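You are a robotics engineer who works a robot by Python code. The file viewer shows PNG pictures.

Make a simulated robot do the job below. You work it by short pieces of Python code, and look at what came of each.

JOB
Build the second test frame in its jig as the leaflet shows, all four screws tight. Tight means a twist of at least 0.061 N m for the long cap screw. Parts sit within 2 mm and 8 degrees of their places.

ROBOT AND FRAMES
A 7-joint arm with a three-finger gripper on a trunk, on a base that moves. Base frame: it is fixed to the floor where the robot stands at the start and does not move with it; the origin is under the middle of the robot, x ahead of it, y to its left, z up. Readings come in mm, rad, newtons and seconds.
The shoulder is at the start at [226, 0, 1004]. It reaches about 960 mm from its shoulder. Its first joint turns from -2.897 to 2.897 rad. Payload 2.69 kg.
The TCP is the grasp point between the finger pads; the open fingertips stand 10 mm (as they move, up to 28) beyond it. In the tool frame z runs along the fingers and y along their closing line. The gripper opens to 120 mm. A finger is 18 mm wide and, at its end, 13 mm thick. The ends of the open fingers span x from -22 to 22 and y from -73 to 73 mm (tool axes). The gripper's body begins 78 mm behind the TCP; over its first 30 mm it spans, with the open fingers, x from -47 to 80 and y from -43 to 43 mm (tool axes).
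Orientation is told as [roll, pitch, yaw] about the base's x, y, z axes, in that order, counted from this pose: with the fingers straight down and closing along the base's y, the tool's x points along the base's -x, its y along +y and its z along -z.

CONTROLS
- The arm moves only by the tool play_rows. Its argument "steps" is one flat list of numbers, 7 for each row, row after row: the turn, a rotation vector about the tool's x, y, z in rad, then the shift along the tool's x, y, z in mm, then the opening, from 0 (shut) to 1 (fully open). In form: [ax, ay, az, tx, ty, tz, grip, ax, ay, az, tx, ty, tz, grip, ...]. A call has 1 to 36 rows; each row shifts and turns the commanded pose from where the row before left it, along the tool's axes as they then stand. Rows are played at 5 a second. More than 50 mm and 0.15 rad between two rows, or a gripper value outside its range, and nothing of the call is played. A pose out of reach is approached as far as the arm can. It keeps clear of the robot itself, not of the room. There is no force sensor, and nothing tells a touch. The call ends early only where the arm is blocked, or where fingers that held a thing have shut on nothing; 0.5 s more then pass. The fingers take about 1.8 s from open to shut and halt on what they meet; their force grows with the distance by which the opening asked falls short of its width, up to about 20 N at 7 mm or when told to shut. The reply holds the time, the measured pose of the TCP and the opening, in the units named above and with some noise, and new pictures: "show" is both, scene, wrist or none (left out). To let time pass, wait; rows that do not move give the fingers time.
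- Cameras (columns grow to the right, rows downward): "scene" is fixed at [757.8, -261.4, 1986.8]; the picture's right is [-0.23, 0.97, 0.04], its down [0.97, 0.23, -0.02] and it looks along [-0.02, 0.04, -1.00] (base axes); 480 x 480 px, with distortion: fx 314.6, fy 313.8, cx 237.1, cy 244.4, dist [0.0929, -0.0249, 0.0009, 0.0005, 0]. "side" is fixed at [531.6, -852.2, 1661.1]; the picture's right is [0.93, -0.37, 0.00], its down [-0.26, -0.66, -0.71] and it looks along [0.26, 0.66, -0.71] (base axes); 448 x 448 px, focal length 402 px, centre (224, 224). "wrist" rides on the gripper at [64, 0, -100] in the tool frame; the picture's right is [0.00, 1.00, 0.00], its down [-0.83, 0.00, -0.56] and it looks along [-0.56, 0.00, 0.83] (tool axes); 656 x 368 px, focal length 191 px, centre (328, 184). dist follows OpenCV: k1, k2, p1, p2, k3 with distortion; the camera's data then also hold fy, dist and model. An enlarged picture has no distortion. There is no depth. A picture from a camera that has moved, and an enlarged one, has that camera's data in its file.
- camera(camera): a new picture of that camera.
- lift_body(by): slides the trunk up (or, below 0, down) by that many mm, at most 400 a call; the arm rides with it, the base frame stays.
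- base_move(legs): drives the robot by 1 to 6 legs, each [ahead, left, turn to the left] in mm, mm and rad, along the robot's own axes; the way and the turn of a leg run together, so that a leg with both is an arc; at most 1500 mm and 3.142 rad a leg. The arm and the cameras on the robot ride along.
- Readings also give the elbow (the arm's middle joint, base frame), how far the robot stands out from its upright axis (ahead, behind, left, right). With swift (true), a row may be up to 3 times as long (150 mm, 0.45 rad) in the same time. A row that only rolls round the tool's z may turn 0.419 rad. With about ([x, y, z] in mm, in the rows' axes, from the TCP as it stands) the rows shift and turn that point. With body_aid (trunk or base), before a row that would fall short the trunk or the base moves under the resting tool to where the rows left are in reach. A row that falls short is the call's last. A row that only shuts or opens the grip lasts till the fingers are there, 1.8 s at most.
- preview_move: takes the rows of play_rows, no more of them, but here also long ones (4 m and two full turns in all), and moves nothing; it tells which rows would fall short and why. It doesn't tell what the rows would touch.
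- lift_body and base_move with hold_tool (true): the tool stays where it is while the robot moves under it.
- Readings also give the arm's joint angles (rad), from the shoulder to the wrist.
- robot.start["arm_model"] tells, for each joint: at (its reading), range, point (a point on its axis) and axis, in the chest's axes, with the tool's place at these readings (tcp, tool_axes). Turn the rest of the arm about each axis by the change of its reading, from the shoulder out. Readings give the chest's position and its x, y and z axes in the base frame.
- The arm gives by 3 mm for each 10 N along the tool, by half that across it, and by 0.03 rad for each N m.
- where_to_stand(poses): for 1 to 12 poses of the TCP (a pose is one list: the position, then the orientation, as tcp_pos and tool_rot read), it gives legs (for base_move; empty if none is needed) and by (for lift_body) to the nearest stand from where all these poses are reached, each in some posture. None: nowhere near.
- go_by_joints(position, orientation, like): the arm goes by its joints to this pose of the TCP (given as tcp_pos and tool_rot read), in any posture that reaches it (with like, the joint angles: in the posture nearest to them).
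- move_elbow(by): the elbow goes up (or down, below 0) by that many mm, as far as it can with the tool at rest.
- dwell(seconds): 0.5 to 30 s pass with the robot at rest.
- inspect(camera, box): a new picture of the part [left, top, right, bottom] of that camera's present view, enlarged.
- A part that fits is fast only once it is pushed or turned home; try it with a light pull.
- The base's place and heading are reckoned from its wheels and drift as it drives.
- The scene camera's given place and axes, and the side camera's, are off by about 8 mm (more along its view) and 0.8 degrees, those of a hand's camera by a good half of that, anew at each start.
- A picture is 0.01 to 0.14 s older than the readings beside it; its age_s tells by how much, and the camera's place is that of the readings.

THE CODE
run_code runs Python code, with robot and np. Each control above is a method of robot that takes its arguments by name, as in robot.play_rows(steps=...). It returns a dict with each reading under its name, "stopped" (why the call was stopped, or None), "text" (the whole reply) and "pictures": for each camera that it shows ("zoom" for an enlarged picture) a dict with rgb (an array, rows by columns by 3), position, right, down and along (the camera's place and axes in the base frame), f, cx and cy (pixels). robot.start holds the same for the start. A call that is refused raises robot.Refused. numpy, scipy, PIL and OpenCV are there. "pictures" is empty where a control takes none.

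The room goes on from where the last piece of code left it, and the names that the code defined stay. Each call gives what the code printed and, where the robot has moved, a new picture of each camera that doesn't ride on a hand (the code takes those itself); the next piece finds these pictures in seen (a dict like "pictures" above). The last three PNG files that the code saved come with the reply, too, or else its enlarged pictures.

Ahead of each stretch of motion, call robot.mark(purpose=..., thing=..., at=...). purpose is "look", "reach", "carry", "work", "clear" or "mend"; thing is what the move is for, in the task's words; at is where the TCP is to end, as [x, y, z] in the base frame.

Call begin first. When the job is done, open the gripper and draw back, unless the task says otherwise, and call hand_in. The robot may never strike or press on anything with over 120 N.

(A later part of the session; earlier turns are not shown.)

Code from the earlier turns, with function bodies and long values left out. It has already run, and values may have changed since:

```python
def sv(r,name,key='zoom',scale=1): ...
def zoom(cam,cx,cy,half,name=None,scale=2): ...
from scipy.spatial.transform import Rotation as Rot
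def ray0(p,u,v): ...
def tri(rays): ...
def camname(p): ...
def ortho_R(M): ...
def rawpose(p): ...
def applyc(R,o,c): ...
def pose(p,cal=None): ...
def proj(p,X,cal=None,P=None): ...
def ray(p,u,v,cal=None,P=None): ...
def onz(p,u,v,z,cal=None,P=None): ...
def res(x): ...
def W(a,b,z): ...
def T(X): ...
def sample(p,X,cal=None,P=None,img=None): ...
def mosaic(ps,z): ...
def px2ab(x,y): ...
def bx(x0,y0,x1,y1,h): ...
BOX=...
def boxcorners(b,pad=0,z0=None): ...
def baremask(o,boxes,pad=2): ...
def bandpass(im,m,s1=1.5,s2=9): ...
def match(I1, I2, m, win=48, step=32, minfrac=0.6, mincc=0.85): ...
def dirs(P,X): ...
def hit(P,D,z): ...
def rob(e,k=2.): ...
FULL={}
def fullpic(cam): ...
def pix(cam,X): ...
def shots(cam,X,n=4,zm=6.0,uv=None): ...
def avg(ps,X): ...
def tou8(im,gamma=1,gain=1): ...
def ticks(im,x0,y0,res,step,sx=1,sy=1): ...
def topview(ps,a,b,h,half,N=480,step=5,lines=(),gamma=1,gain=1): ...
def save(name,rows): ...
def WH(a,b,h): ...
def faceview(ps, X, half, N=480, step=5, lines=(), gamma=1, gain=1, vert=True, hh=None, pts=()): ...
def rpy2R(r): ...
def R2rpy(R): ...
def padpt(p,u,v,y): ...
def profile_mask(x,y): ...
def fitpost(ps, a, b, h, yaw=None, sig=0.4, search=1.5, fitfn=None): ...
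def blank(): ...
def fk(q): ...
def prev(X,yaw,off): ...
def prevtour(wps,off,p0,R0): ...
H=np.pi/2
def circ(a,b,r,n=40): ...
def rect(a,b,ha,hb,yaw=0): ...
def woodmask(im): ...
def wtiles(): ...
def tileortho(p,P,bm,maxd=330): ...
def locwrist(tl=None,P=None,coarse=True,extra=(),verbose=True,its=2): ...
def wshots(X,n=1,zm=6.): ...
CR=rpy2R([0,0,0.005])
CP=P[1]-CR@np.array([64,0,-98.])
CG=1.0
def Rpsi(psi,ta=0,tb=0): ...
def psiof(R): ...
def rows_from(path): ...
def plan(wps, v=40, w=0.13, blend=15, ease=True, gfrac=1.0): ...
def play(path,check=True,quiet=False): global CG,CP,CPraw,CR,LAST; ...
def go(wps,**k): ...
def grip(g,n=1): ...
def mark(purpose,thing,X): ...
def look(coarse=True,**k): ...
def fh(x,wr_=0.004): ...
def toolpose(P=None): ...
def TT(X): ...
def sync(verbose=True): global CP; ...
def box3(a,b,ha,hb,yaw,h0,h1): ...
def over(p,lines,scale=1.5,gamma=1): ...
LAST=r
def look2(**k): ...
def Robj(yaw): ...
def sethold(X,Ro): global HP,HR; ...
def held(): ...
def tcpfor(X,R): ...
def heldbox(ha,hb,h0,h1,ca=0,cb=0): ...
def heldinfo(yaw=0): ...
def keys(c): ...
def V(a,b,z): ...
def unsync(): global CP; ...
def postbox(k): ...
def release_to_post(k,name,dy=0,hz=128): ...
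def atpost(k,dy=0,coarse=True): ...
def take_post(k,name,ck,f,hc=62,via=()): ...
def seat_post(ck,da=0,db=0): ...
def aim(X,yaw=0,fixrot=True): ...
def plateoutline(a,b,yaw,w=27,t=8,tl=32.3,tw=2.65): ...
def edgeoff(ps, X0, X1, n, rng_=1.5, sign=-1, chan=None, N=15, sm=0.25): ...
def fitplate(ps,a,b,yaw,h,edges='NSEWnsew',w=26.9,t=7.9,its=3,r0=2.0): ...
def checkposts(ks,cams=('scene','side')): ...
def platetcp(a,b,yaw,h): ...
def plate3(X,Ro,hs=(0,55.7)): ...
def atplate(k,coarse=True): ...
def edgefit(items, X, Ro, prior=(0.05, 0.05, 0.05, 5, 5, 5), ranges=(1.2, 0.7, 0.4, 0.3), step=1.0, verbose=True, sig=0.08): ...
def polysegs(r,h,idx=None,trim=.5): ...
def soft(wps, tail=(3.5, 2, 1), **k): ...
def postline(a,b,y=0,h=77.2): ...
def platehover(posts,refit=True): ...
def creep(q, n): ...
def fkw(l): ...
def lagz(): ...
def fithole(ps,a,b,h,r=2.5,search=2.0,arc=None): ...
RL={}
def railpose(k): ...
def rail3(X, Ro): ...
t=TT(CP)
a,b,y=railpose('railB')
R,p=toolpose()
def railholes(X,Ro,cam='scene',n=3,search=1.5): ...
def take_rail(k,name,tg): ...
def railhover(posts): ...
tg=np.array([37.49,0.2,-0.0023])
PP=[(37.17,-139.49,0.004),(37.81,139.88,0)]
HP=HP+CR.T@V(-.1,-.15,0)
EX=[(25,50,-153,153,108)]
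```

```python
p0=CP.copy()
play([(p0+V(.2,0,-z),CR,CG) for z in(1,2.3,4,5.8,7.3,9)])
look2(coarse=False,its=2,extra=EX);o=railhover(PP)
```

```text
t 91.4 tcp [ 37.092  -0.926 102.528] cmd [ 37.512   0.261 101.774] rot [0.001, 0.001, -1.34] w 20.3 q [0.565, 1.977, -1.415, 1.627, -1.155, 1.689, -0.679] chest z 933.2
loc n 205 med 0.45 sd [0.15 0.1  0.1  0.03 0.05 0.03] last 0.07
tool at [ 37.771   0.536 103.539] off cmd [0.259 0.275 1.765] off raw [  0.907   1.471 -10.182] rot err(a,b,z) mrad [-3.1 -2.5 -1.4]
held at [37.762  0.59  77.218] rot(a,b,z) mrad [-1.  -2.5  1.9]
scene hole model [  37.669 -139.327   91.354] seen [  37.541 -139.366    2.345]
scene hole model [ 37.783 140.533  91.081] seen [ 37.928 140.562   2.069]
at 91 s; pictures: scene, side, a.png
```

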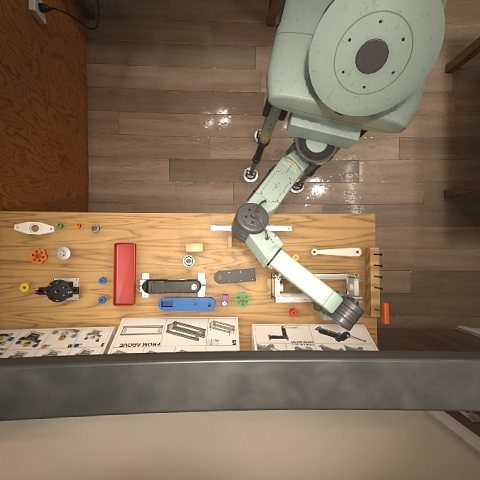

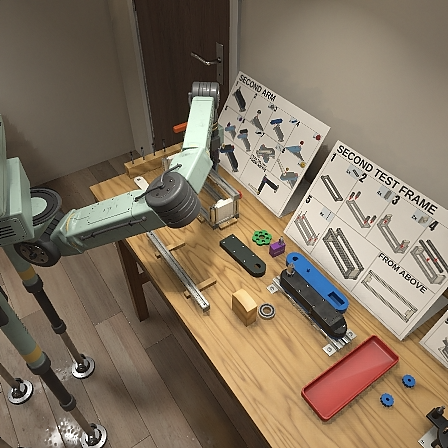

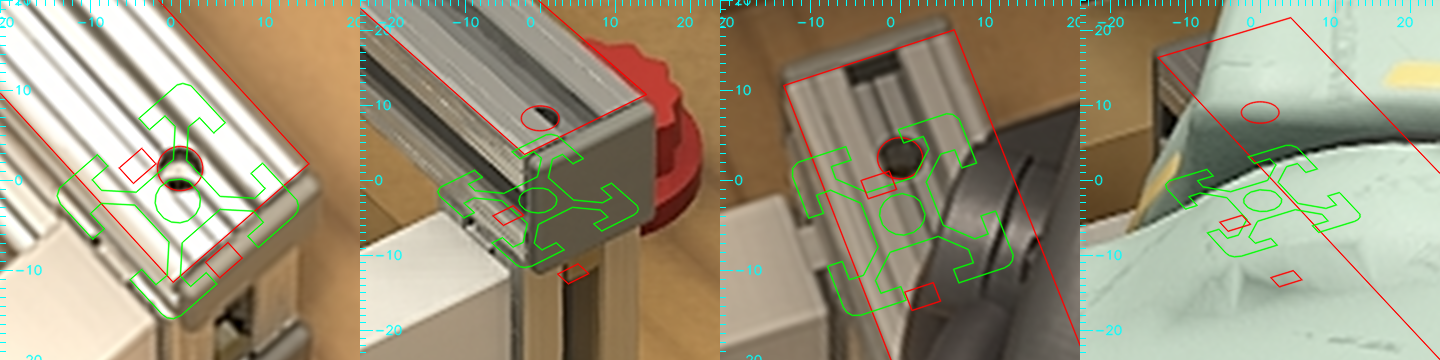

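```python
BOX['topB']=(26,49,-153,153,98)
mark('clear','first rail',CP+[0,0,35]);grip(0.3)
OFF=np.array([-0.2,2.2,-11.5]);unsync();t=TT(CP);a,b,y=railpose('railA')
mark('reach','second rail',WH(a,b,41))
play(soft([(WH(t[0],t[1],134),),(WH(t[0],t[1],150),),(WH(-100,-110,140),),(WH(a,b,100),Rpsi(y-H+.003)),(WH(a,b,41),)],tail=(3,),v=40,blend=11))
look2();R,p=toolpose();print(R.T@(WH(a,b,34.1)-p))
save('a.png',[over(FULL['wrist'],rail3(WH(a,b,14.1),Robj(y)),scale=1.2)])
checkposts(['nf','nn'])
railholes(WH(37.7,0.6,77.2),Robj(-.001));
```

```text
t 92.2 tcp [ 37.441  -1.624 100.028] cmd [ 37.771   0.536 103.539] rot [0.001, 0.001, -1.34] w 35.5 q [0.565, 1.976, -1.417, 1.628, -1.157, 1.688, -0.677] chest z 933.1
t 95.5 tcp [-216.18  -229.823   37.728] cmd [-215.643 -228.453   41.   ] rot [0.001, 0.001, -1.34] w 35.5 q [1.628, 1.77, -1.187, 2.36, -1.157, 1.688, -1.002] chest z 933.6
loc n 103 med 0.52 sd [0.39 0.23 0.22 0.04 0.09 0.05] last 0.02
tool at [-216.365 -227.108   40.867] off cmd [-0.722  1.346 -0.133] off raw [ -0.922   3.546 -11.633] rot err(a,b,z) mrad [-1.9 -2.5  0.6]
[-1.331  0.708  6.771]
nf (-37.1, 140.2) [array([-37.158, 140.145,   0.001,   0.759]), array([-37.261, 140.084,  -0.007,   0.524])]
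nn (-37.1, -139.7) [array([ -37.16 , -139.116,    0.   ,    0.786]), array([ -37.3  , -139.086,   -0.002,    0.705])]
scene hole model [  37.56 -139.33   91.2 ] seen [  37.442 -139.4      2.38 ]
scene hole model [ 37.84 140.53  91.2 ] seen [ 37.966 140.518   2.111]
at 95 s; pictures: scene, side, a.png
```

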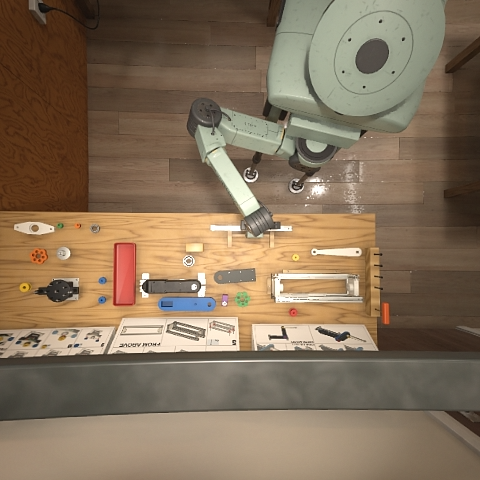

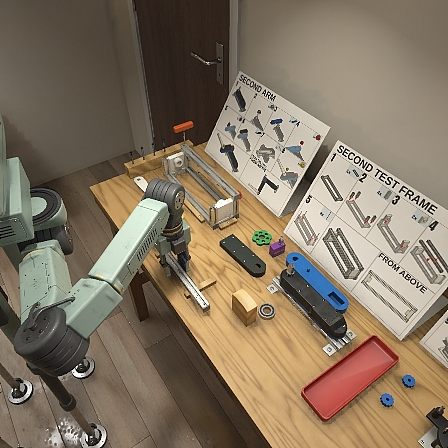

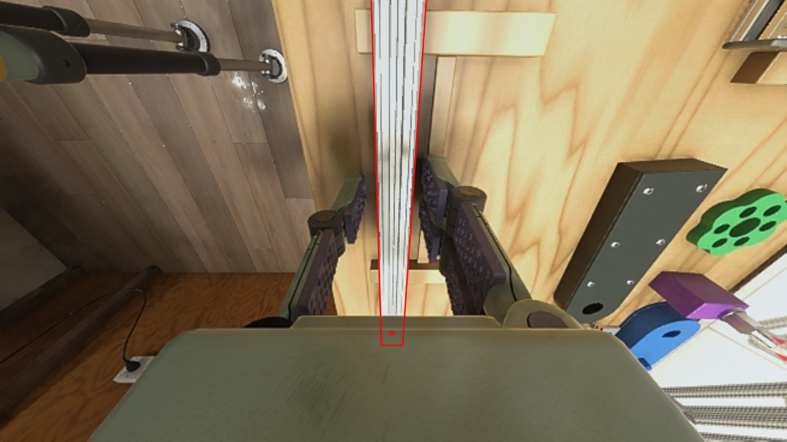

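```python
OFF=np.array([0.6,1.4,-11.2]);tg=np.array([-37.1,0.45,-0.001]);PP=[(-37.2,-139.1,0),(-37.15,140.15,0)]
take_rail('railA','second rail',tg)
EX=[(-50,-25,-153,153,112)]
look2(extra=EX);o=railhover(PP)
```

```text
t 96.2 tcp [-216.083 -229.846   37.728] cmd [-216.365 -227.108   40.867] rot [0.001, 0.001, -1.34] w 20.1 q [1.628, 1.77, -1.187, 2.36, -1.157, 1.688, -1.002] chest z 933.6
loc n 117 med 0.56 sd [0.4  0.23 0.26 0.04 0.1  0.05] last 0.08
tool at [-216.35  -227.226   40.757] off cmd [ 0.014 -0.118 -0.11 ] off raw [ -0.908   3.428 -11.743] rot err(a,b,z) mrad [-1.5 -2.9  0.9]
scene hole model [-216.468 -368.381   28.1  ] seen [-216.978 -368.352    2.114]
scene hole model [-214.818  -88.526   28.1  ] seen [-215.519  -88.435    2.477]
HP [-1.127  0.026 26.659] -0.0032314336914989195
t 99.6 tcp [-37.695  -0.455 114.628] cmd [-37.127   1.577 117.159] rot [0.001, 0.001, -1.34] w 20.1 q [0.705, 1.981, -1.278, 1.873, -1.091, 1.705, -0.534] chest z 933.1
loc n 217 med 0.55 sd [0.2  0.15 0.12 0.04 0.06 0.04] last 0.01
tool at [-36.789   0.752 117.242] off cmd [ 0.339 -0.826  0.083] off raw [  0.939   0.574 -11.117] rot err(a,b,z) mrad [-3.  -2.5 -3.6]
held at [-36.7    -0.456  90.587] rot(a,b,z) mrad [-1.5  0.5 -4.8]
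scene hole model [ -37.51  -140.362  104.796] seen [ -37.521 -140.642    2.201]
scene hole model [-35.877 139.493 104.377] seen [-36.367 141.007   0.011]
at 100 s; pictures: scene, side, a.png
```

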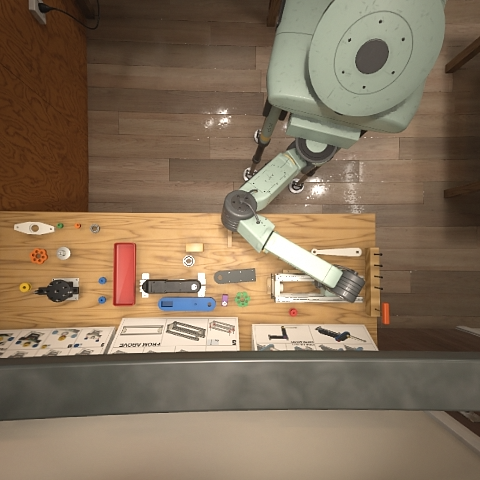

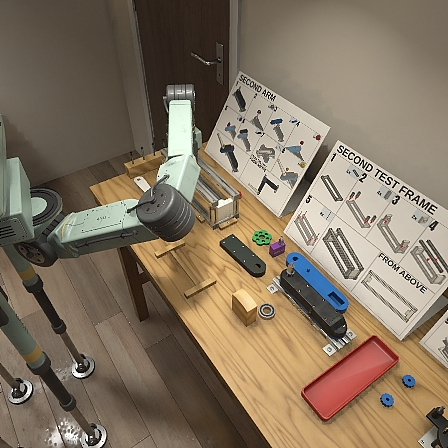

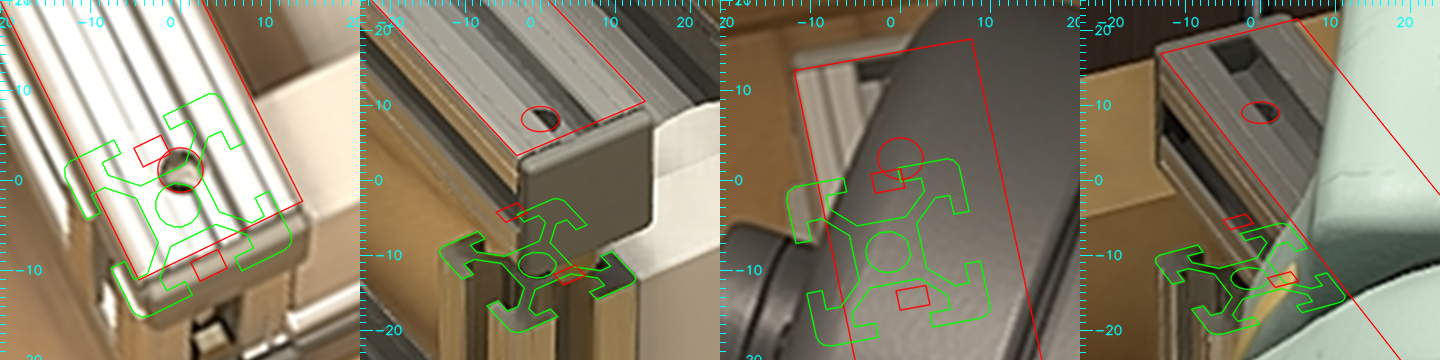

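```python
def Rz(t): return Rot.from_rotvec([0,0,t]).as_matrix()
HP=HP+CR.T@V(0,-.2,0)
play(creep((CP+V(-.25,.55,-4),Rz(.004)@CR),3))
look2(coarse=False,its=2,extra=EX);o=railhover(PP)
```

```text
t 100.7 tcp [-37.728   2.019 111.528] cmd [-37.039   1.302 113.242] rot [0.002, -0.001, -1.331] w 20.1 q [0.702, 1.977, -1.283, 1.878, -1.096, 1.7, -0.538] chest z 933.1
loc n 206 med 0.53 sd [0.26 0.21 0.18 0.04 0.09 0.06] last 0.07
tool at [-36.924   2.425 113.544] off cmd [0.115 1.123 0.303] off raw [  1.054   1.698 -10.814] rot err(a,b,z) mrad [-2.5 -2.8  1. ]
held at [-36.816   1.031  86.889] rot(a,b,z) mrad [-1.   0.2  3.8]
scene hole model [ -36.421 -138.884  101.035] seen [ -36.426 -138.968    1.586]
scene hole model [-37.205 140.975 100.743] seen [-39.016 142.051   0.564]
at 101 s; pictures: scene, side, a.png
```

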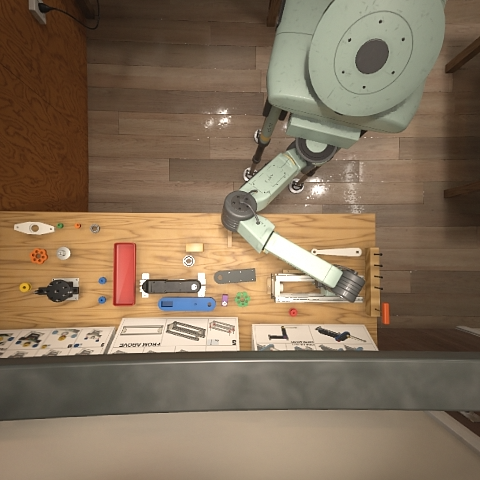

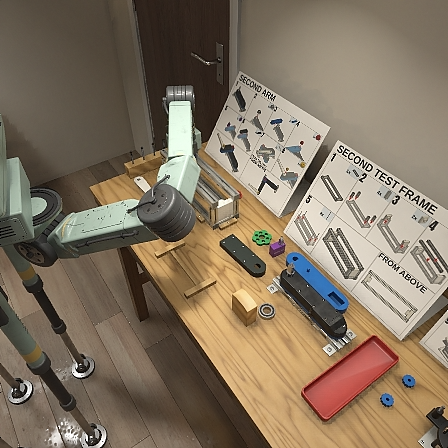

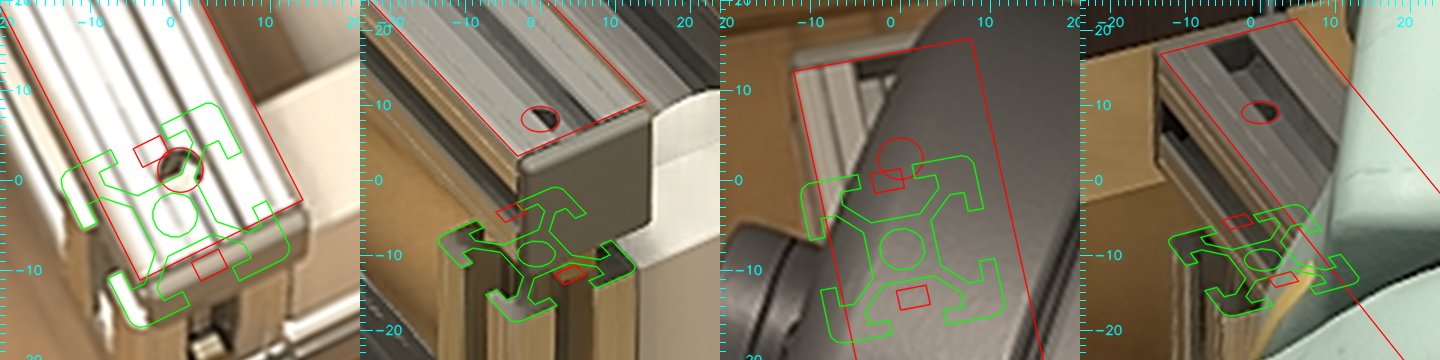

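```python
p0=CP.copy();R1=Rz(-.0015)@CR
play([(p0+V(-.25,-.35,-z),R1,CG) for z in(1,2.5,4.2,6,7.5,8.6)])
look2(coarse=False,its=2,extra=EX);o=railhover(PP)
```

```text
t 102.1 tcp [-39.549   0.394 102.728] cmd [-37.174   2.075 104.944] rot [0.002, 0.0, -1.334] w 20.1 q [0.707, 1.967, -1.293, 1.894, -1.107, 1.688, -0.532] chest z 933.1
loc n 198 med 0.54 sd [0.26 0.21 0.19 0.04 0.09 0.06] last 0.11
tool at [-37.689   1.573 104.975] off cmd [-0.515 -0.502  0.03 ] off raw [  0.539   1.196 -10.784] rot err(a,b,z) mrad [-2.5 -1.9  2.3]
held at [-37.604   0.178  78.319] rot(a,b,z) mrad [-1.1  1.   3.5]
scene hole model [ -37.235 -139.737   92.468] seen [ -37.313 -139.822    2.394]
scene hole model [-37.945 140.122  92.171] seen [-39.536 140.692   0.571]
at 102 s; pictures: scene, side, a.png
```

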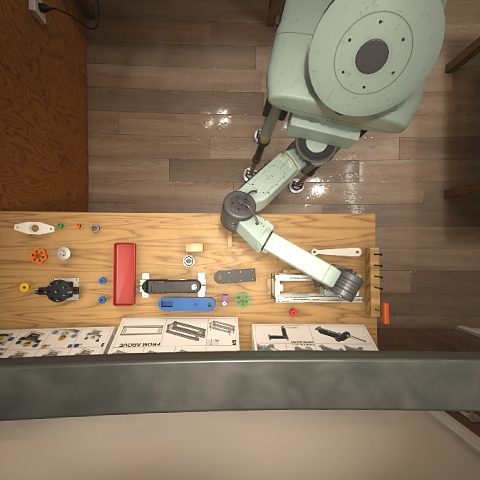

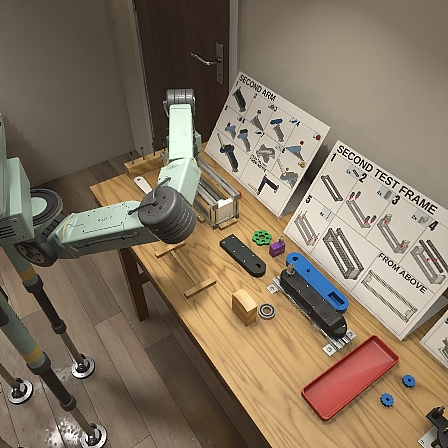

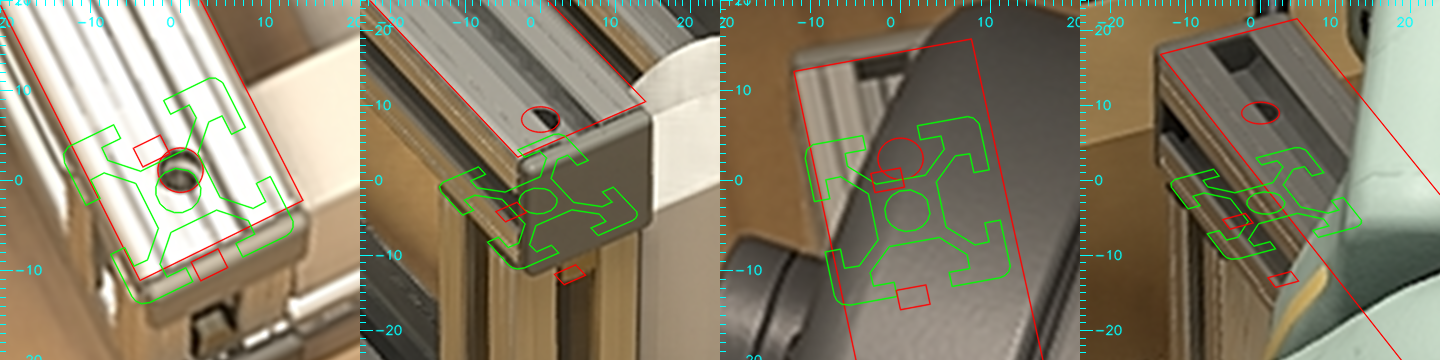

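```python
p0=CP.copy();R1=Rz(-.0015)@CR
play([(p0+V(.4,.15,-z),R1,CG) for z in(.2,.6,1.3,2.7)])
look2(coarse=False,its=2,extra=EX);o=railhover(PP)
```

```text
t 103.0 tcp [-37.832  -1.039 101.528] cmd [-37.289   1.723 102.275] rot [0.004, 0.0, -1.334] w 20.1 q [0.703, 1.965, -1.297, 1.894, -1.11, 1.686, -0.532] chest z 933.3
loc n 198 med 0.58 sd [0.26 0.22 0.19 0.04 0.09 0.06] last 0.04
tool at [-36.641   1.571 103.974] off cmd [ 0.648 -0.153  1.7  ] off raw [ 1.186  1.043 -9.084] rot err(a,b,z) mrad [-3.1 -3.2  2.6]
held at [-36.523   0.16   77.32 ] rot(a,b,z) mrad [-1.6 -0.3  2.4]
scene hole model [ -36.329 -139.747   91.55 ] seen [ -36.331 -139.84     2.307]
scene hole model [-36.725 140.112  91.09 ] seen [-38.185 141.466   0.539]
at 103 s; pictures: scene, side, a.png
```

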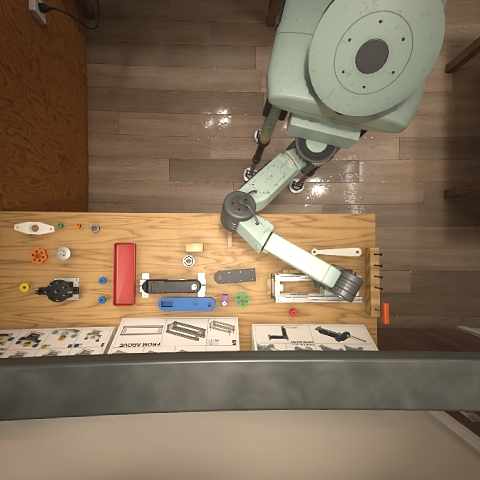

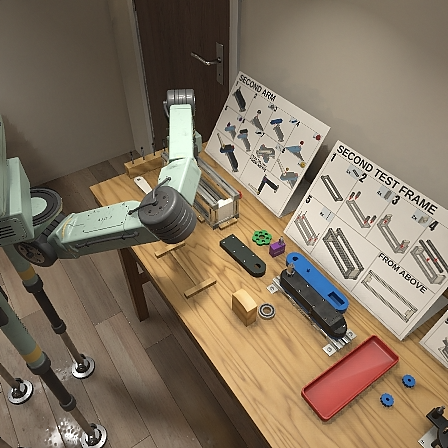

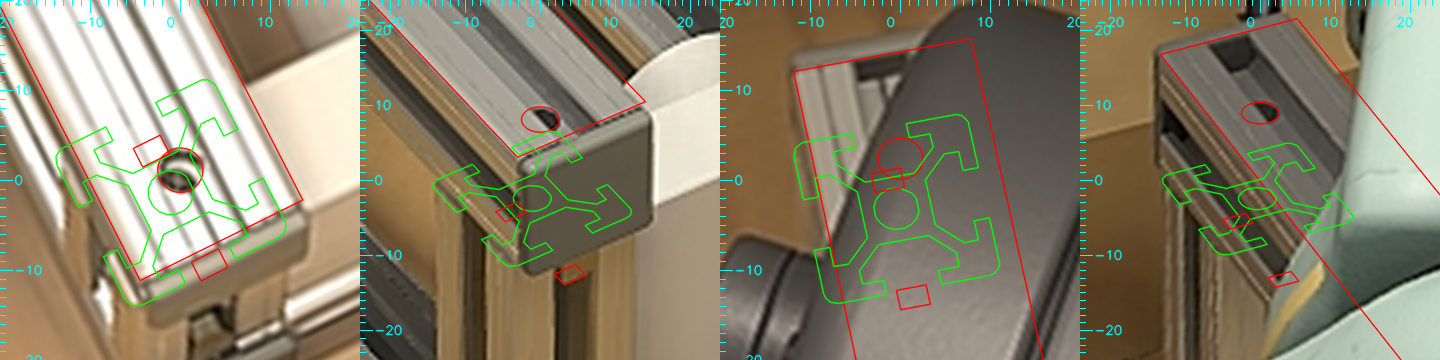

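```python
BOX['topA']=(-48,-26,-153,153,98);BOX['screws']=(-126,6,214,226,95);BOX['key']=(43,117,209,231,123)
SC=[(-119.75+40.0*i,220.06) for i in range(4)]
HEAD=np.array([6.5,0,19.0])   # the head's top in the tool frame
def c3(X,r,Ro=None):
    q=circ(0,0,r);return X+np.c_[q,np.zeros(len(q))]@(Robj(0) if Ro is None else Ro).T
def atscrew(i,coarse=True):
    look2(coarse=coarse);X=WH(*SC[i],93.2);ws=wshots(X,2,5)
    f=fithole(ws,*SC[i],92.8,r=3.95,search=1.5,arc=(-np.pi-.1,.1));X=WH(f[0],f[1],93.2)
    R,p=toolpose();e=R.T@(X-p);print('head',f,'in tool',e)
    save('a.png',[over(ws[0],[c3(X-[0,0,.4],3.95)],scale=1.2,gamma=.6)]);return e
mark('clear','second rail',CP+[0,0,35]);grip(0.28)
OFF=np.array([1.8,1.3,-10.2]);unsync();t=TT(CP);Rn=Rpsi(-H);tp=WH(*SC[0],93.2)-Rn@HEAD
mark('reach','first screw',tp)
play(soft([(WH(t[0],t[1],134),),(WH(t[0],t[1],148),),(tp+[0,0,36],Rn,0.2),(tp+[0,0,2.5],)],tail=(3,1.5),v=40,blend=10))
e=atscrew(0)
railholes(WH(-36.5,0.16,77.2),Robj(.0014));
```

```text
t 103.8 tcp [-36.675   1.257  98.528] cmd [-36.641   1.571 103.974] rot [0.004, -0.002, -1.334] w 33.7 q [0.705, 1.963, -1.299, 1.897, -1.114, 1.682, -0.531] chest z 933.1
t 106.2 tcp [-120.618  213.066  112.428] cmd [-119.75  213.56  114.7 ] rot [0.003, 0.003, -1.343] w 23.5 q [0.166, 1.969, -1.278, 1.88, -1.101, 1.705, 0.01] chest z 933.4
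loc n 139 med 0.47 sd [0.28 0.26 0.07 0.09 0.09 0.04] last 0.01
tool at [-120.591  214.474  114.023] off cmd [-0.841  0.914 -0.677] off raw [  0.959   2.214 -10.877] rot err(a,b,z) mrad [-0.7 -3.4 -4.4]
head [-119.46   219.816    2.873] in tool [ 5.361  1.036 20.823]
scene hole model [ -36.304 -139.77    91.2  ] seen [ -36.361 -139.583    2.289]
scene hole model [-36.696 140.09   91.2  ] seen [-37.006 140.397   2.279]
at 106 s; pictures: scene, side, a.png
```

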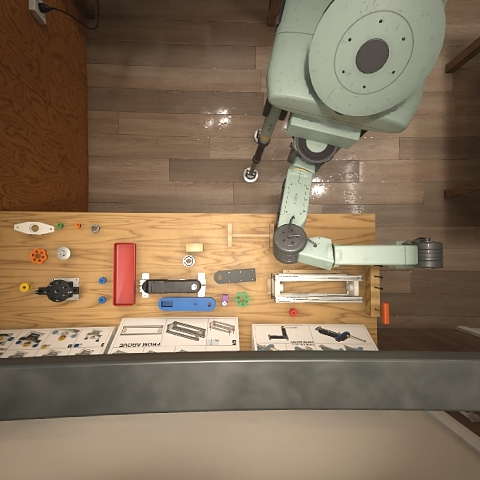

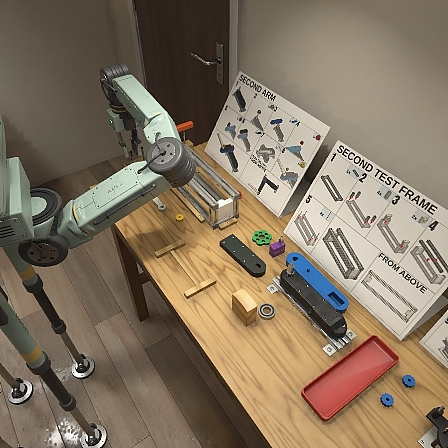

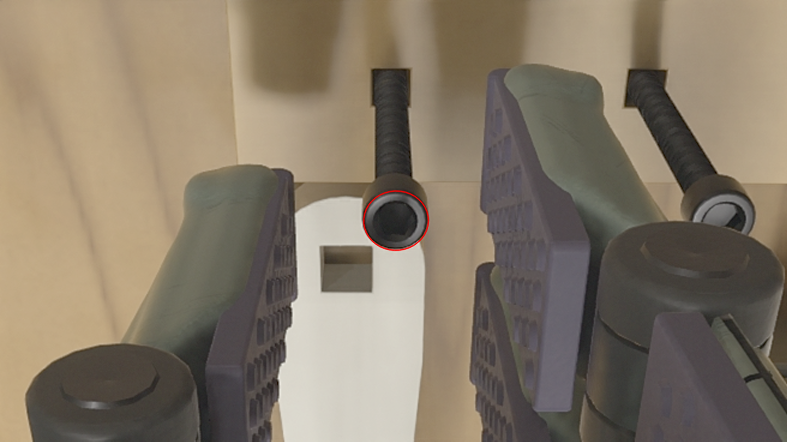

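```python
HOLE={'nn':np.array([-36.36,-139.58]),'nf':np.array([-37.0,140.4]),'fn':np.array([37.45,-139.4]),'ff':np.array([37.95,140.53])}
def center_screw(i,e):
    d=e-HEAD;play(creep((CP+CR@(d*[.55,.55,1]),CR),2));return atscrew(i,False)
e=center_screw(0,e)
if abs(e[0]-6.5)<.9 and abs(e[1])<.8:
    grip(0);e=atscrew(0,False)
```

```text
t 106.9 tcp [-119.428  211.142  109.328] cmd [-120.021  213.847  112.2  ] rot [0.001, 0.004, -1.343] w 23.5 q [0.171, 1.965, -1.281, 1.883, -1.107, 1.702, 0.007] chest z 933.3
loc n 143 med 0.46 sd [0.27 0.25 0.07 0.08 0.09 0.03] last 0.01
tool at [-119.735  213.172  111.763] off cmd [ 0.286 -0.676 -0.437] off raw [  1.246   1.538 -11.314] rot err(a,b,z) mrad [ 0.7 -3.2 -4. ]
head [-119.522  219.851    2.884] in tool [ 6.667  0.128 18.569]
t 107.9 tcp [-119.428  211.142  109.228] cmd [-119.735  213.172  111.763] rot [0.001, 0.004, -1.343] w 7.8 q [0.171, 1.965, -1.281, 1.883, -1.107, 1.702, 0.007] chest z 933.3
loc n 113 med 0.54 sd [0.3  0.25 0.08 0.09 0.09 0.03] last 0.01
tool at [-119.58   213.227  111.65 ] off cmd [ 0.155  0.055 -0.113] off raw [  1.401   1.593 -11.427] rot err(a,b,z) mrad [ 0.8 -2.8 -4.5]
head [-119.469  219.846    2.599] in tool [ 6.604  0.03  18.456]
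at 108 s; pictures: scene, side, a.png
```

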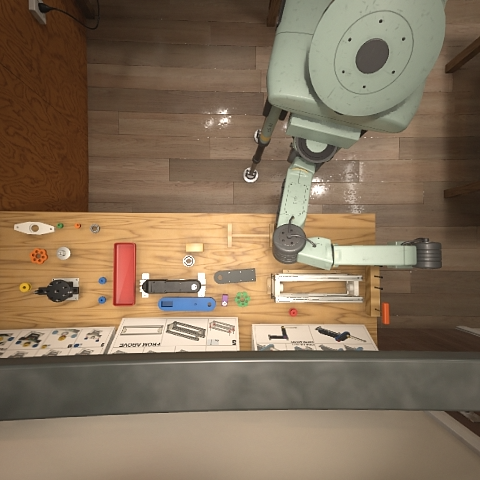

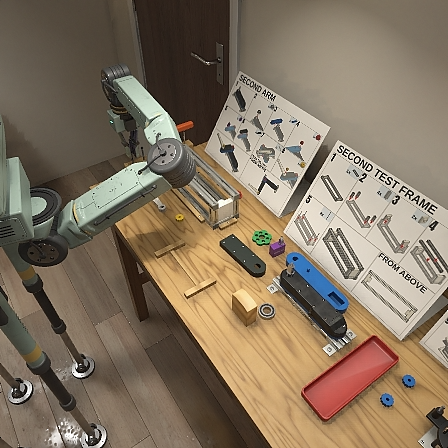

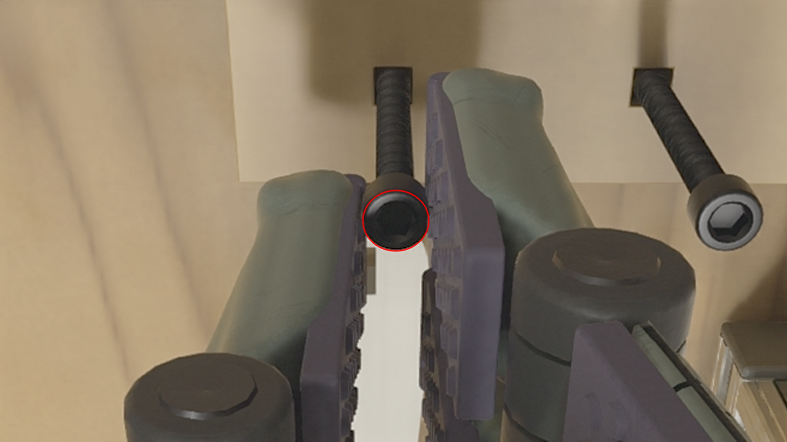

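```python
SL=90.0
def carry_screw(e,hk,name,htip=103):
    R,p=toolpose();Xh=p+R@e;sethold(Xh-[0,0,SL],Robj(0))
    Rn=CR;c=HOLE[hk];p0=CP.copy();unsync()
    mark('carry',name,tcpfor(WH(*c,108-SL),Rn))
    top=tcpfor(WH(*c,htip+16),Rn)
    path=soft([(CP+[0,0,70],),(np.r_[CP[:2],top[2]+4],),(top,),(tcpfor(WH(*c,htip),Rn),)],tail=(3,1.5,.8),v=36,blend=9)
    play(path)
OFF=np.array([0.5,1.5,-10.8])
carry_screw(e,'nn','first screw',105)
look2();X,Ro=heldinfo()
ws=wshots(X+[0,0,10],3,6);sd=shots('side',X+[0,0,20],6)
def screwlines(): X,Ro=held();return [c3(X,2.2,Ro),c3(X+Ro[:,2]*(SL-.4),3.95,Ro)]
def holeline(hk): return [(c3(WH(*HOLE[hk],91.2),2.5),(0,255,0))]
save('a.png',[[over(ws[0],screwlines()+holeline('nn'),scale=1.6,gamma=.7)[:580,200:850],faceview(sd,X+[0,0,10],20,N=387,hh=30,lines=screwlines()+holeline('nn'),gamma=.7)[:580]]])
```

```text
t 112.1 tcp [ -35.881 -147.493  210.928] cmd [ -36.137 -146.11   213.456] rot [0.004, 0.0, -1.34] w 7.8 q [0.942, 2.002, -1.114, 1.653, -1.07, 1.943, -0.888] chest z 933.3
loc n 279 med 0.53 sd [0.17 0.14 0.09 0.06 0.06 0.03] last 0.01
tool at [ -37.228 -145.651  212.291] off cmd [-1.091  0.459 -1.165] off raw [ -0.591   1.959 -11.965] rot err(a,b,z) mrad [-2.9 -3.2 -2.3]
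held at [ -37.086 -139.435  103.817] rot(a,b,z) mrad [-3.7 -0.4  2.2]
at 112 s; pictures: scene, side, a.png
```

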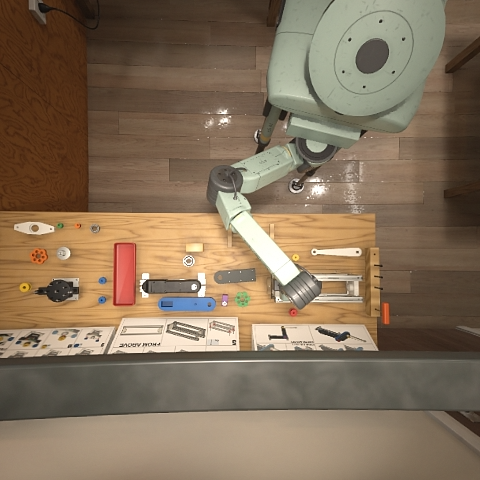

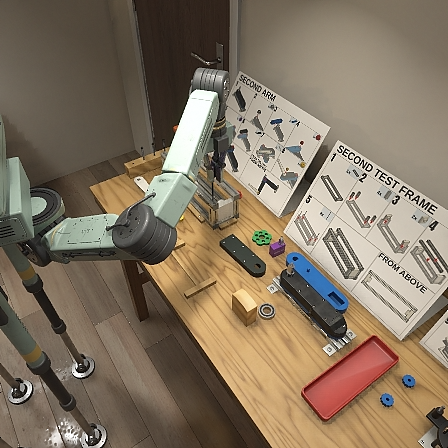

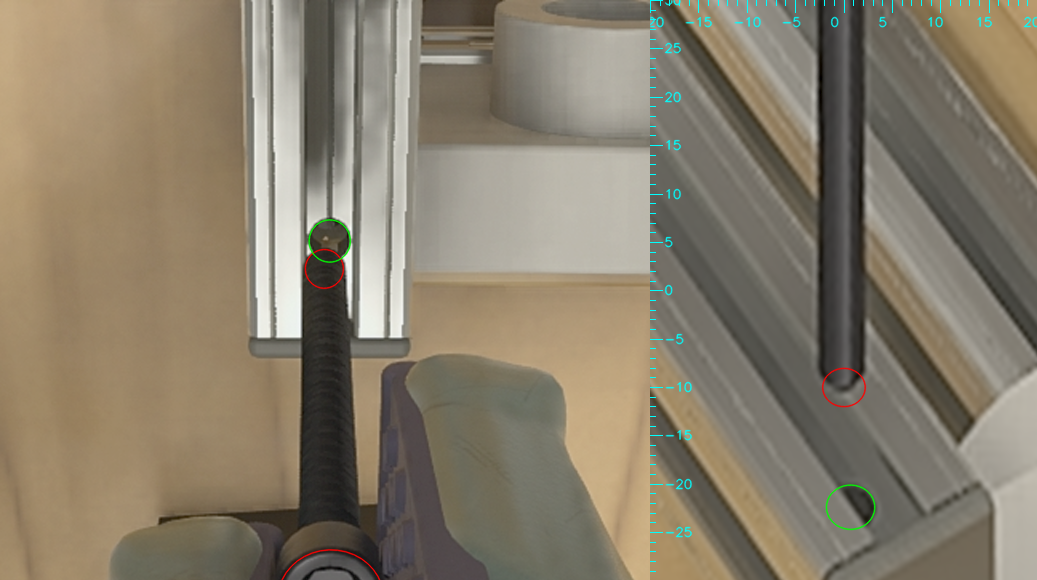

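```python
def shaftsegs(p,X,Ro,r,z0,z1):
    d=Ro.T@(X-pose(p)[1]);n=np.cross(d,[0,0,1.]);n/=np.linalg.norm(n)
    return [(s_*r*n+[0,0,z0],s_*r*n+[0,0,z1]) for s_ in(-1,1)]
X,Ro=held()
sd=shots('side',X+[0,0,25],8)
X2,Ro2=edgefit([(p,shaftsegs(p,X,Ro,2.25,4,45)) for p in sd]+[(p,shaftsegs(p,X,Ro,2.25,4,70)) for p in ws],X,Ro,prior=(.02,.02,.001,1,1,.01),ranges=(.8,.5,.4))
print(TT(X2),TT(X2+Ro2[:,2]*SL),TT(X+Ro[:,2]*SL))
Ls=[c3(X2+[0,0,1.8],2.25)]
save('a.png',[[faceview(sd,X2,6,N=420,gamma=.6,step=1),faceview(sd,X2,6,N=420,gamma=.6,step=1,lines=Ls),faceview(ws,X2,6,N=420,gamma=.5,vert=False,step=1,lines=Ls+holeline('nn'))]])
```

```text
edgefit n 439 inl 0.49 d [12.51 -7.68 -0.    0.22  0.69  0.  ] sd [4.13 1.06 1.   0.05 0.12 0.01]
[ -36.866 -138.745  103.814] [ -37.591 -139.537  193.808] [ -37.123 -139.1    193.816]
at 112 s; pictures: a.png
```

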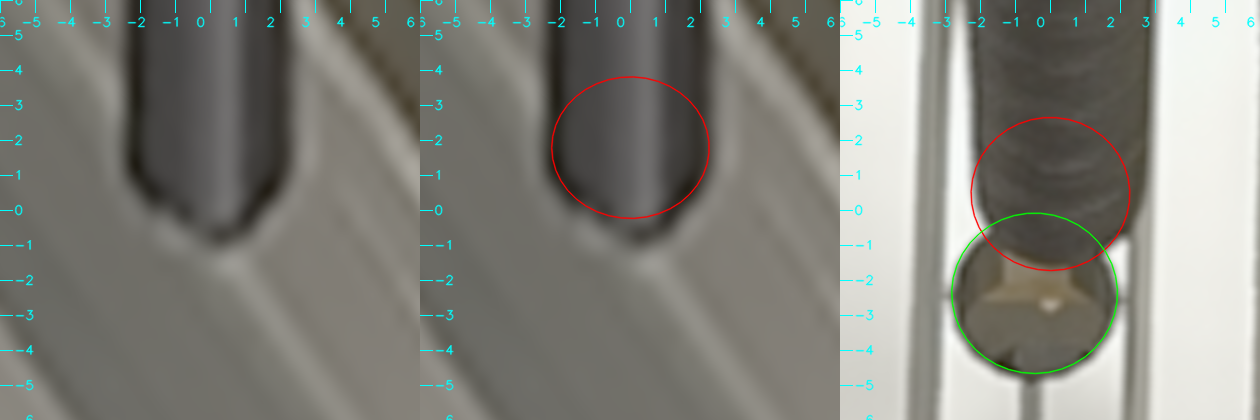

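```python
def fitscrew(ws,sd=(),r=2.38):
    X,Ro=held();Xh=X+Ro[:,2]*SL
    Xh,Ro=edgefit([(p,shaftsegs(p,Xh,Ro,r,-SL+5,-SL+45)) for p in sd]+[(p,shaftsegs(p,Xh,Ro,r,-SL+5,-SL+60)) for p in ws],Xh,Ro,prior=(.02 if len(sd) else .002,.02,.001,.05,.05,.01),ranges=(.8,.5,.4))
    sethold(Xh-Ro[:,2]*SL,Ro);return heldinfo()
X,Ro=fitscrew(ws,sd)
c=HOLE['nn'];e=c-TT(X)[:2]
p1=CP+V(e[0]*.5,e[1]*.5,0);d=TT(X)[2]-98.3
play([(p1-[0,0,d*u],CR,CG) for u in(.4,.75,1)])
look2(coarse=False,its=2);X,Ro=heldinfo()
ws=wshots(X+[0,0,10],3,6);sd=shots('side',X+[0,0,20],4)
def showscrew(hk,ws,sd):
    X,Ro=held();C=WH(*HOLE[hk],97)
    save('a.png',[[over(ws[0],screwlines()+holeline(hk),scale=1.2,gamma=.7)[:440,150:650],faceview(ws,C,8,N=440,gamma=.5,vert=False,step=2,lines=screwlines()+holeline(hk))]+([faceview(sd,C+[0,0,5],20,N=440,lines=screwlines()+holeline(hk),gamma=.7)] if len(sd) else [])])
showscrew('nn',ws,sd)
```

```text
edgefit n 440 inl 0.85 d [ 5.82 -0.04 -0.   -0.03  0.02  0.  ] sd [1.04 0.76 1.   0.04 0.05 0.01]
held at [ -37.111 -138.891  103.816] rot(a,b,z) mrad [ 2.1 -0.4  2.2]
t 112.9 tcp [ -37.617 -148.317  204.528] cmd [ -36.852 -145.995  206.775] rot [0.004, 0.0, -1.34] w 7.8 q [0.944, 1.995, -1.119, 1.663, -1.075, 1.936, -0.885] chest z 933.3
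loc n 287 med 0.54 sd [0.15 0.13 0.09 0.06 0.05 0.02] last 0.01
tool at [ -36.917 -145.79   207.17 ] off cmd [-0.064  0.205  0.395] off raw [ -0.655   2.164 -11.57 ] rot err(a,b,z) mrad [-2.5 -2.9 -2.9]
held at [ -36.826 -138.99    98.698] rot(a,b,z) mrad [ 2.5 -0.2  1.5]
at 113 s; pictures: scene, side, a.png
```

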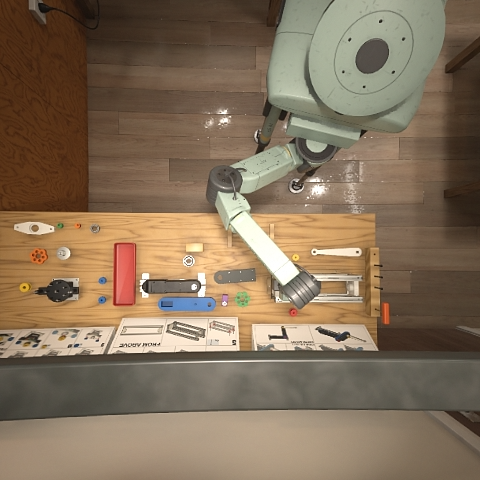

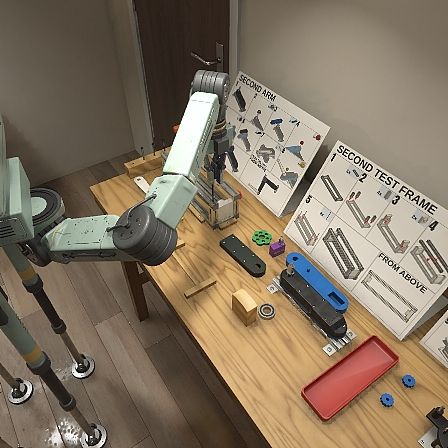

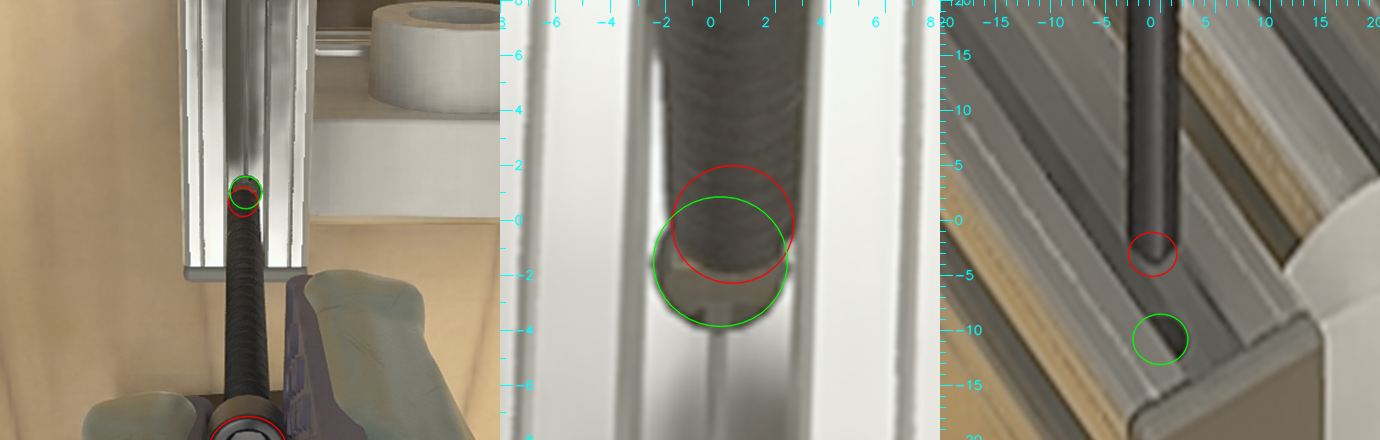

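```python
def headcheck():
    X,Ro=held();Xh=X+Ro[:,2]*SL;q=TT(Xh);w=wshots(Xh,1,6)
    f=fithole(w,q[0],q[1],q[2]-.4,r=3.95,search=1.5,arc=(-np.pi-.1,.1));print('head slip',f[:2]-q[:2],f[2]);return np.linalg.norm(f[:2]-q[:2])
def feed(hs,lat=(0,0),coarse=False):
    # lower the held thing's origin through these heights; returns how far it fell behind
    h=TT(held()[0])[2];p0=CP+V(lat[0],lat[1],0)
    play([(p0+[0,0,z-h],CR,CG) for z in hs]);look2(coarse=coarse,its=2,verbose=False);X,_=heldinfo();return TT(X)[2]-hs[-1]
lag=feed([97,94.5,92,90,88],(.25,-.35));sl=headcheck()
if lag<1 and sl<.5:
    lag=feed([83,79,76.5,74]);sl=headcheck()
X,_=held();ws=wshots(WH(*c,105),1,5);sd=shots('side',WH(*c,105),2);showscrew('nn',ws,sd)
```

```text
t 114.3 tcp [ -36.025 -147.665  194.028] cmd [ -36.667 -146.14   196.472] rot [0.004, 0.0, -1.34] w 7.8 q [0.951, 1.979, -1.127, 1.686, -1.086, 1.922, -0.881] chest z 933.3
tool at [ -36.648 -146.651  196.922] off cmd [ 0.018 -0.511  0.45 ] off raw [ -0.637   1.653 -11.12 ] rot err(a,b,z) mrad [-2.7 -3.1 -2.3]
held at [ -36.55  -139.87    88.449] rot(a,b,z) mrad [ 2.3 -0.3  2.1]
head slip [-0.005 -0.213] 1.699266791343689
t 115.5 tcp [ -35.87  -148.317  178.628] cmd [ -36.648 -146.651  182.473] rot [0.002, 0.0, -1.34] w 7.8 q [0.958, 1.958, -1.143, 1.719, -1.101, 1.899, -0.871] chest z 933.3
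tool at [ -36.43  -145.84   181.439] off cmd [ 0.218  0.811 -1.035] off raw [ -0.419   2.464 -12.154] rot err(a,b,z) mrad [-3.2 -2.6 -2.1]
held at [ -36.382 -139.108   72.962] rot(a,b,z) mrad [1.9 0.2 2.3]
head slip [-0.001 -0.216] 1.737379789352417
at 116 s; pictures: scene, side, a.png
```

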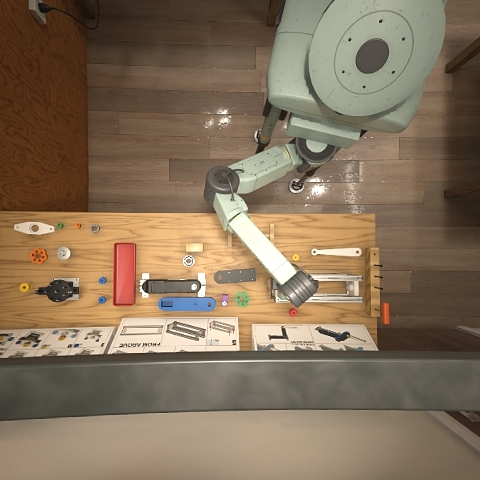

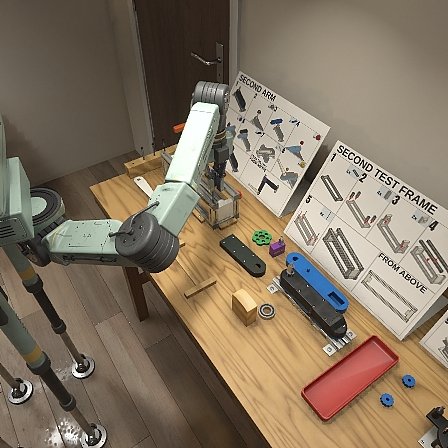

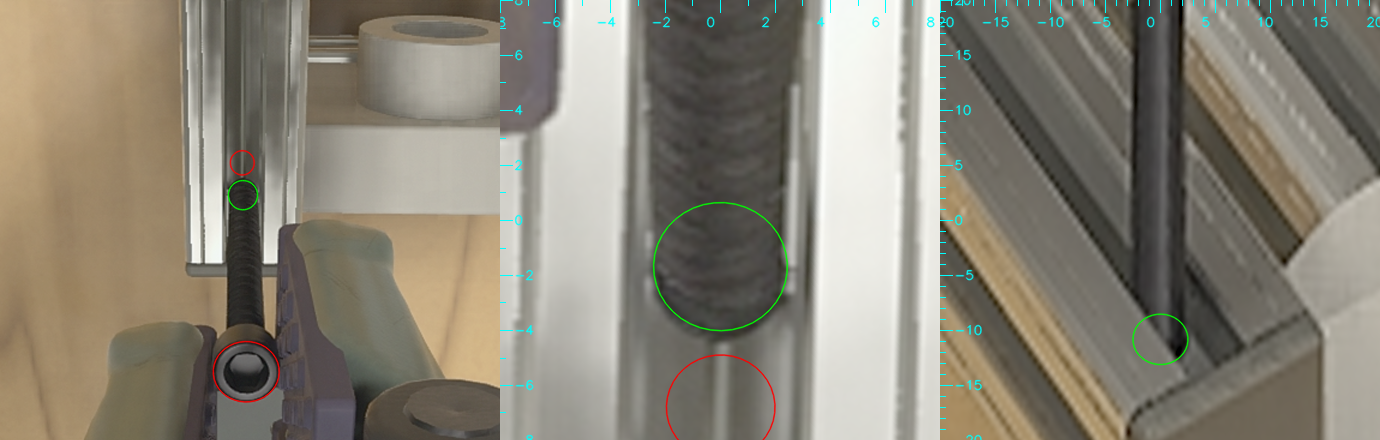

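```python
lag=feed([66,55,43,32,25,21,19,18],(-.2,-.2),coarse=True);sl=headcheck()
X,_=held();ws=wshots(WH(*c,105),1,5);sd=shots('side',WH(*c,105),2);showscrew('nn',ws,sd)
```

```text
t 117.4 tcp [ -36.334 -148.105  125.628] cmd [ -36.63  -146.04   126.476] rot [0.004, 0.0, -1.34] w 7.8 q [0.981, 1.885, -1.206, 1.824, -1.164, 1.822, -0.843] chest z 933.3
tool at [ -36.272 -146.225  127.476] off cmd [ 0.358 -0.185  1.   ] off raw [ -0.06    2.279 -11.154] rot err(a,b,z) mrad [-2.2 -3.2 -2.9]
held at [ -36.149 -139.387   19.007] rot(a,b,z) mrad [ 2.8 -0.5  1.6]
head slip [ 0.002 -0.55 ] 1.2899413108825684
at 117 s; pictures: scene, side, a.png
```

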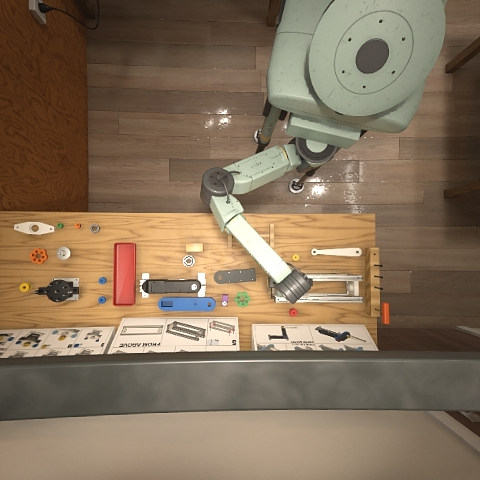

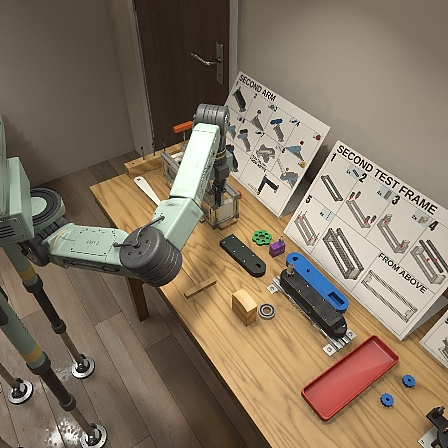

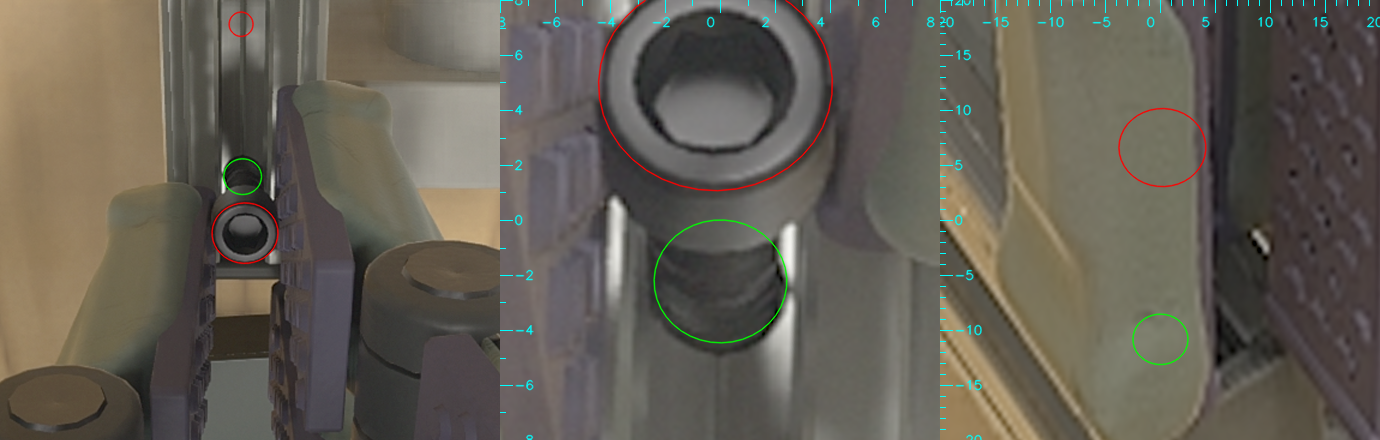

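```python
mark('clear','first screw',CP+[0,0,20]);grip(0.2)
look2(coarse=False,its=2,verbose=False)
def headheight(hk,h0=105,ws=None):
    c=HOLE[hk];w=ws or wshots(WH(*c,h0),2,6);f=fithole(w,*c,h0-.4,r=3.95,search=2.5,arc=(-np.pi-.1,.1))
    o=TT(pose(w[0])[1]);u=(c[1]-o[1])/(f[1]-o[1]);h=o[2]+u*(h0-.4-o[2])+.4;print('head top h',round(h,2),'a',round(o[0]+u*(f[0]-o[0]),2),f[2]);return h,w
h,w=headheight('nn')
sd=shots('side',WH(*c,100),3)
save('a.png',[[topview(w,*c,h,9,N=440,gamma=.6),faceview(sd,WH(*c,97.2),16,N=440,gamma=.7,lines=[c3(WH(*c,h-.4),3.95)])]])
```

```text
t 118.2 tcp [ -36.26  -148.226  125.528] cmd [ -36.272 -146.225  127.476] rot [0.004, 0.0, -1.34] w 24.4 q [0.983, 1.885, -1.206, 1.824, -1.164, 1.822, -0.843] chest z 933.3
tool at [ -36.238 -146.289  127.445] off cmd [ 0.033 -0.063 -0.031] off raw [ -0.027   2.216 -11.186] rot err(a,b,z) mrad [-2.  -3.3 -3. ]
head top h 107.58 a -36.78 1.7215746641159058
at 118 s; pictures: scene, side, a.png
```

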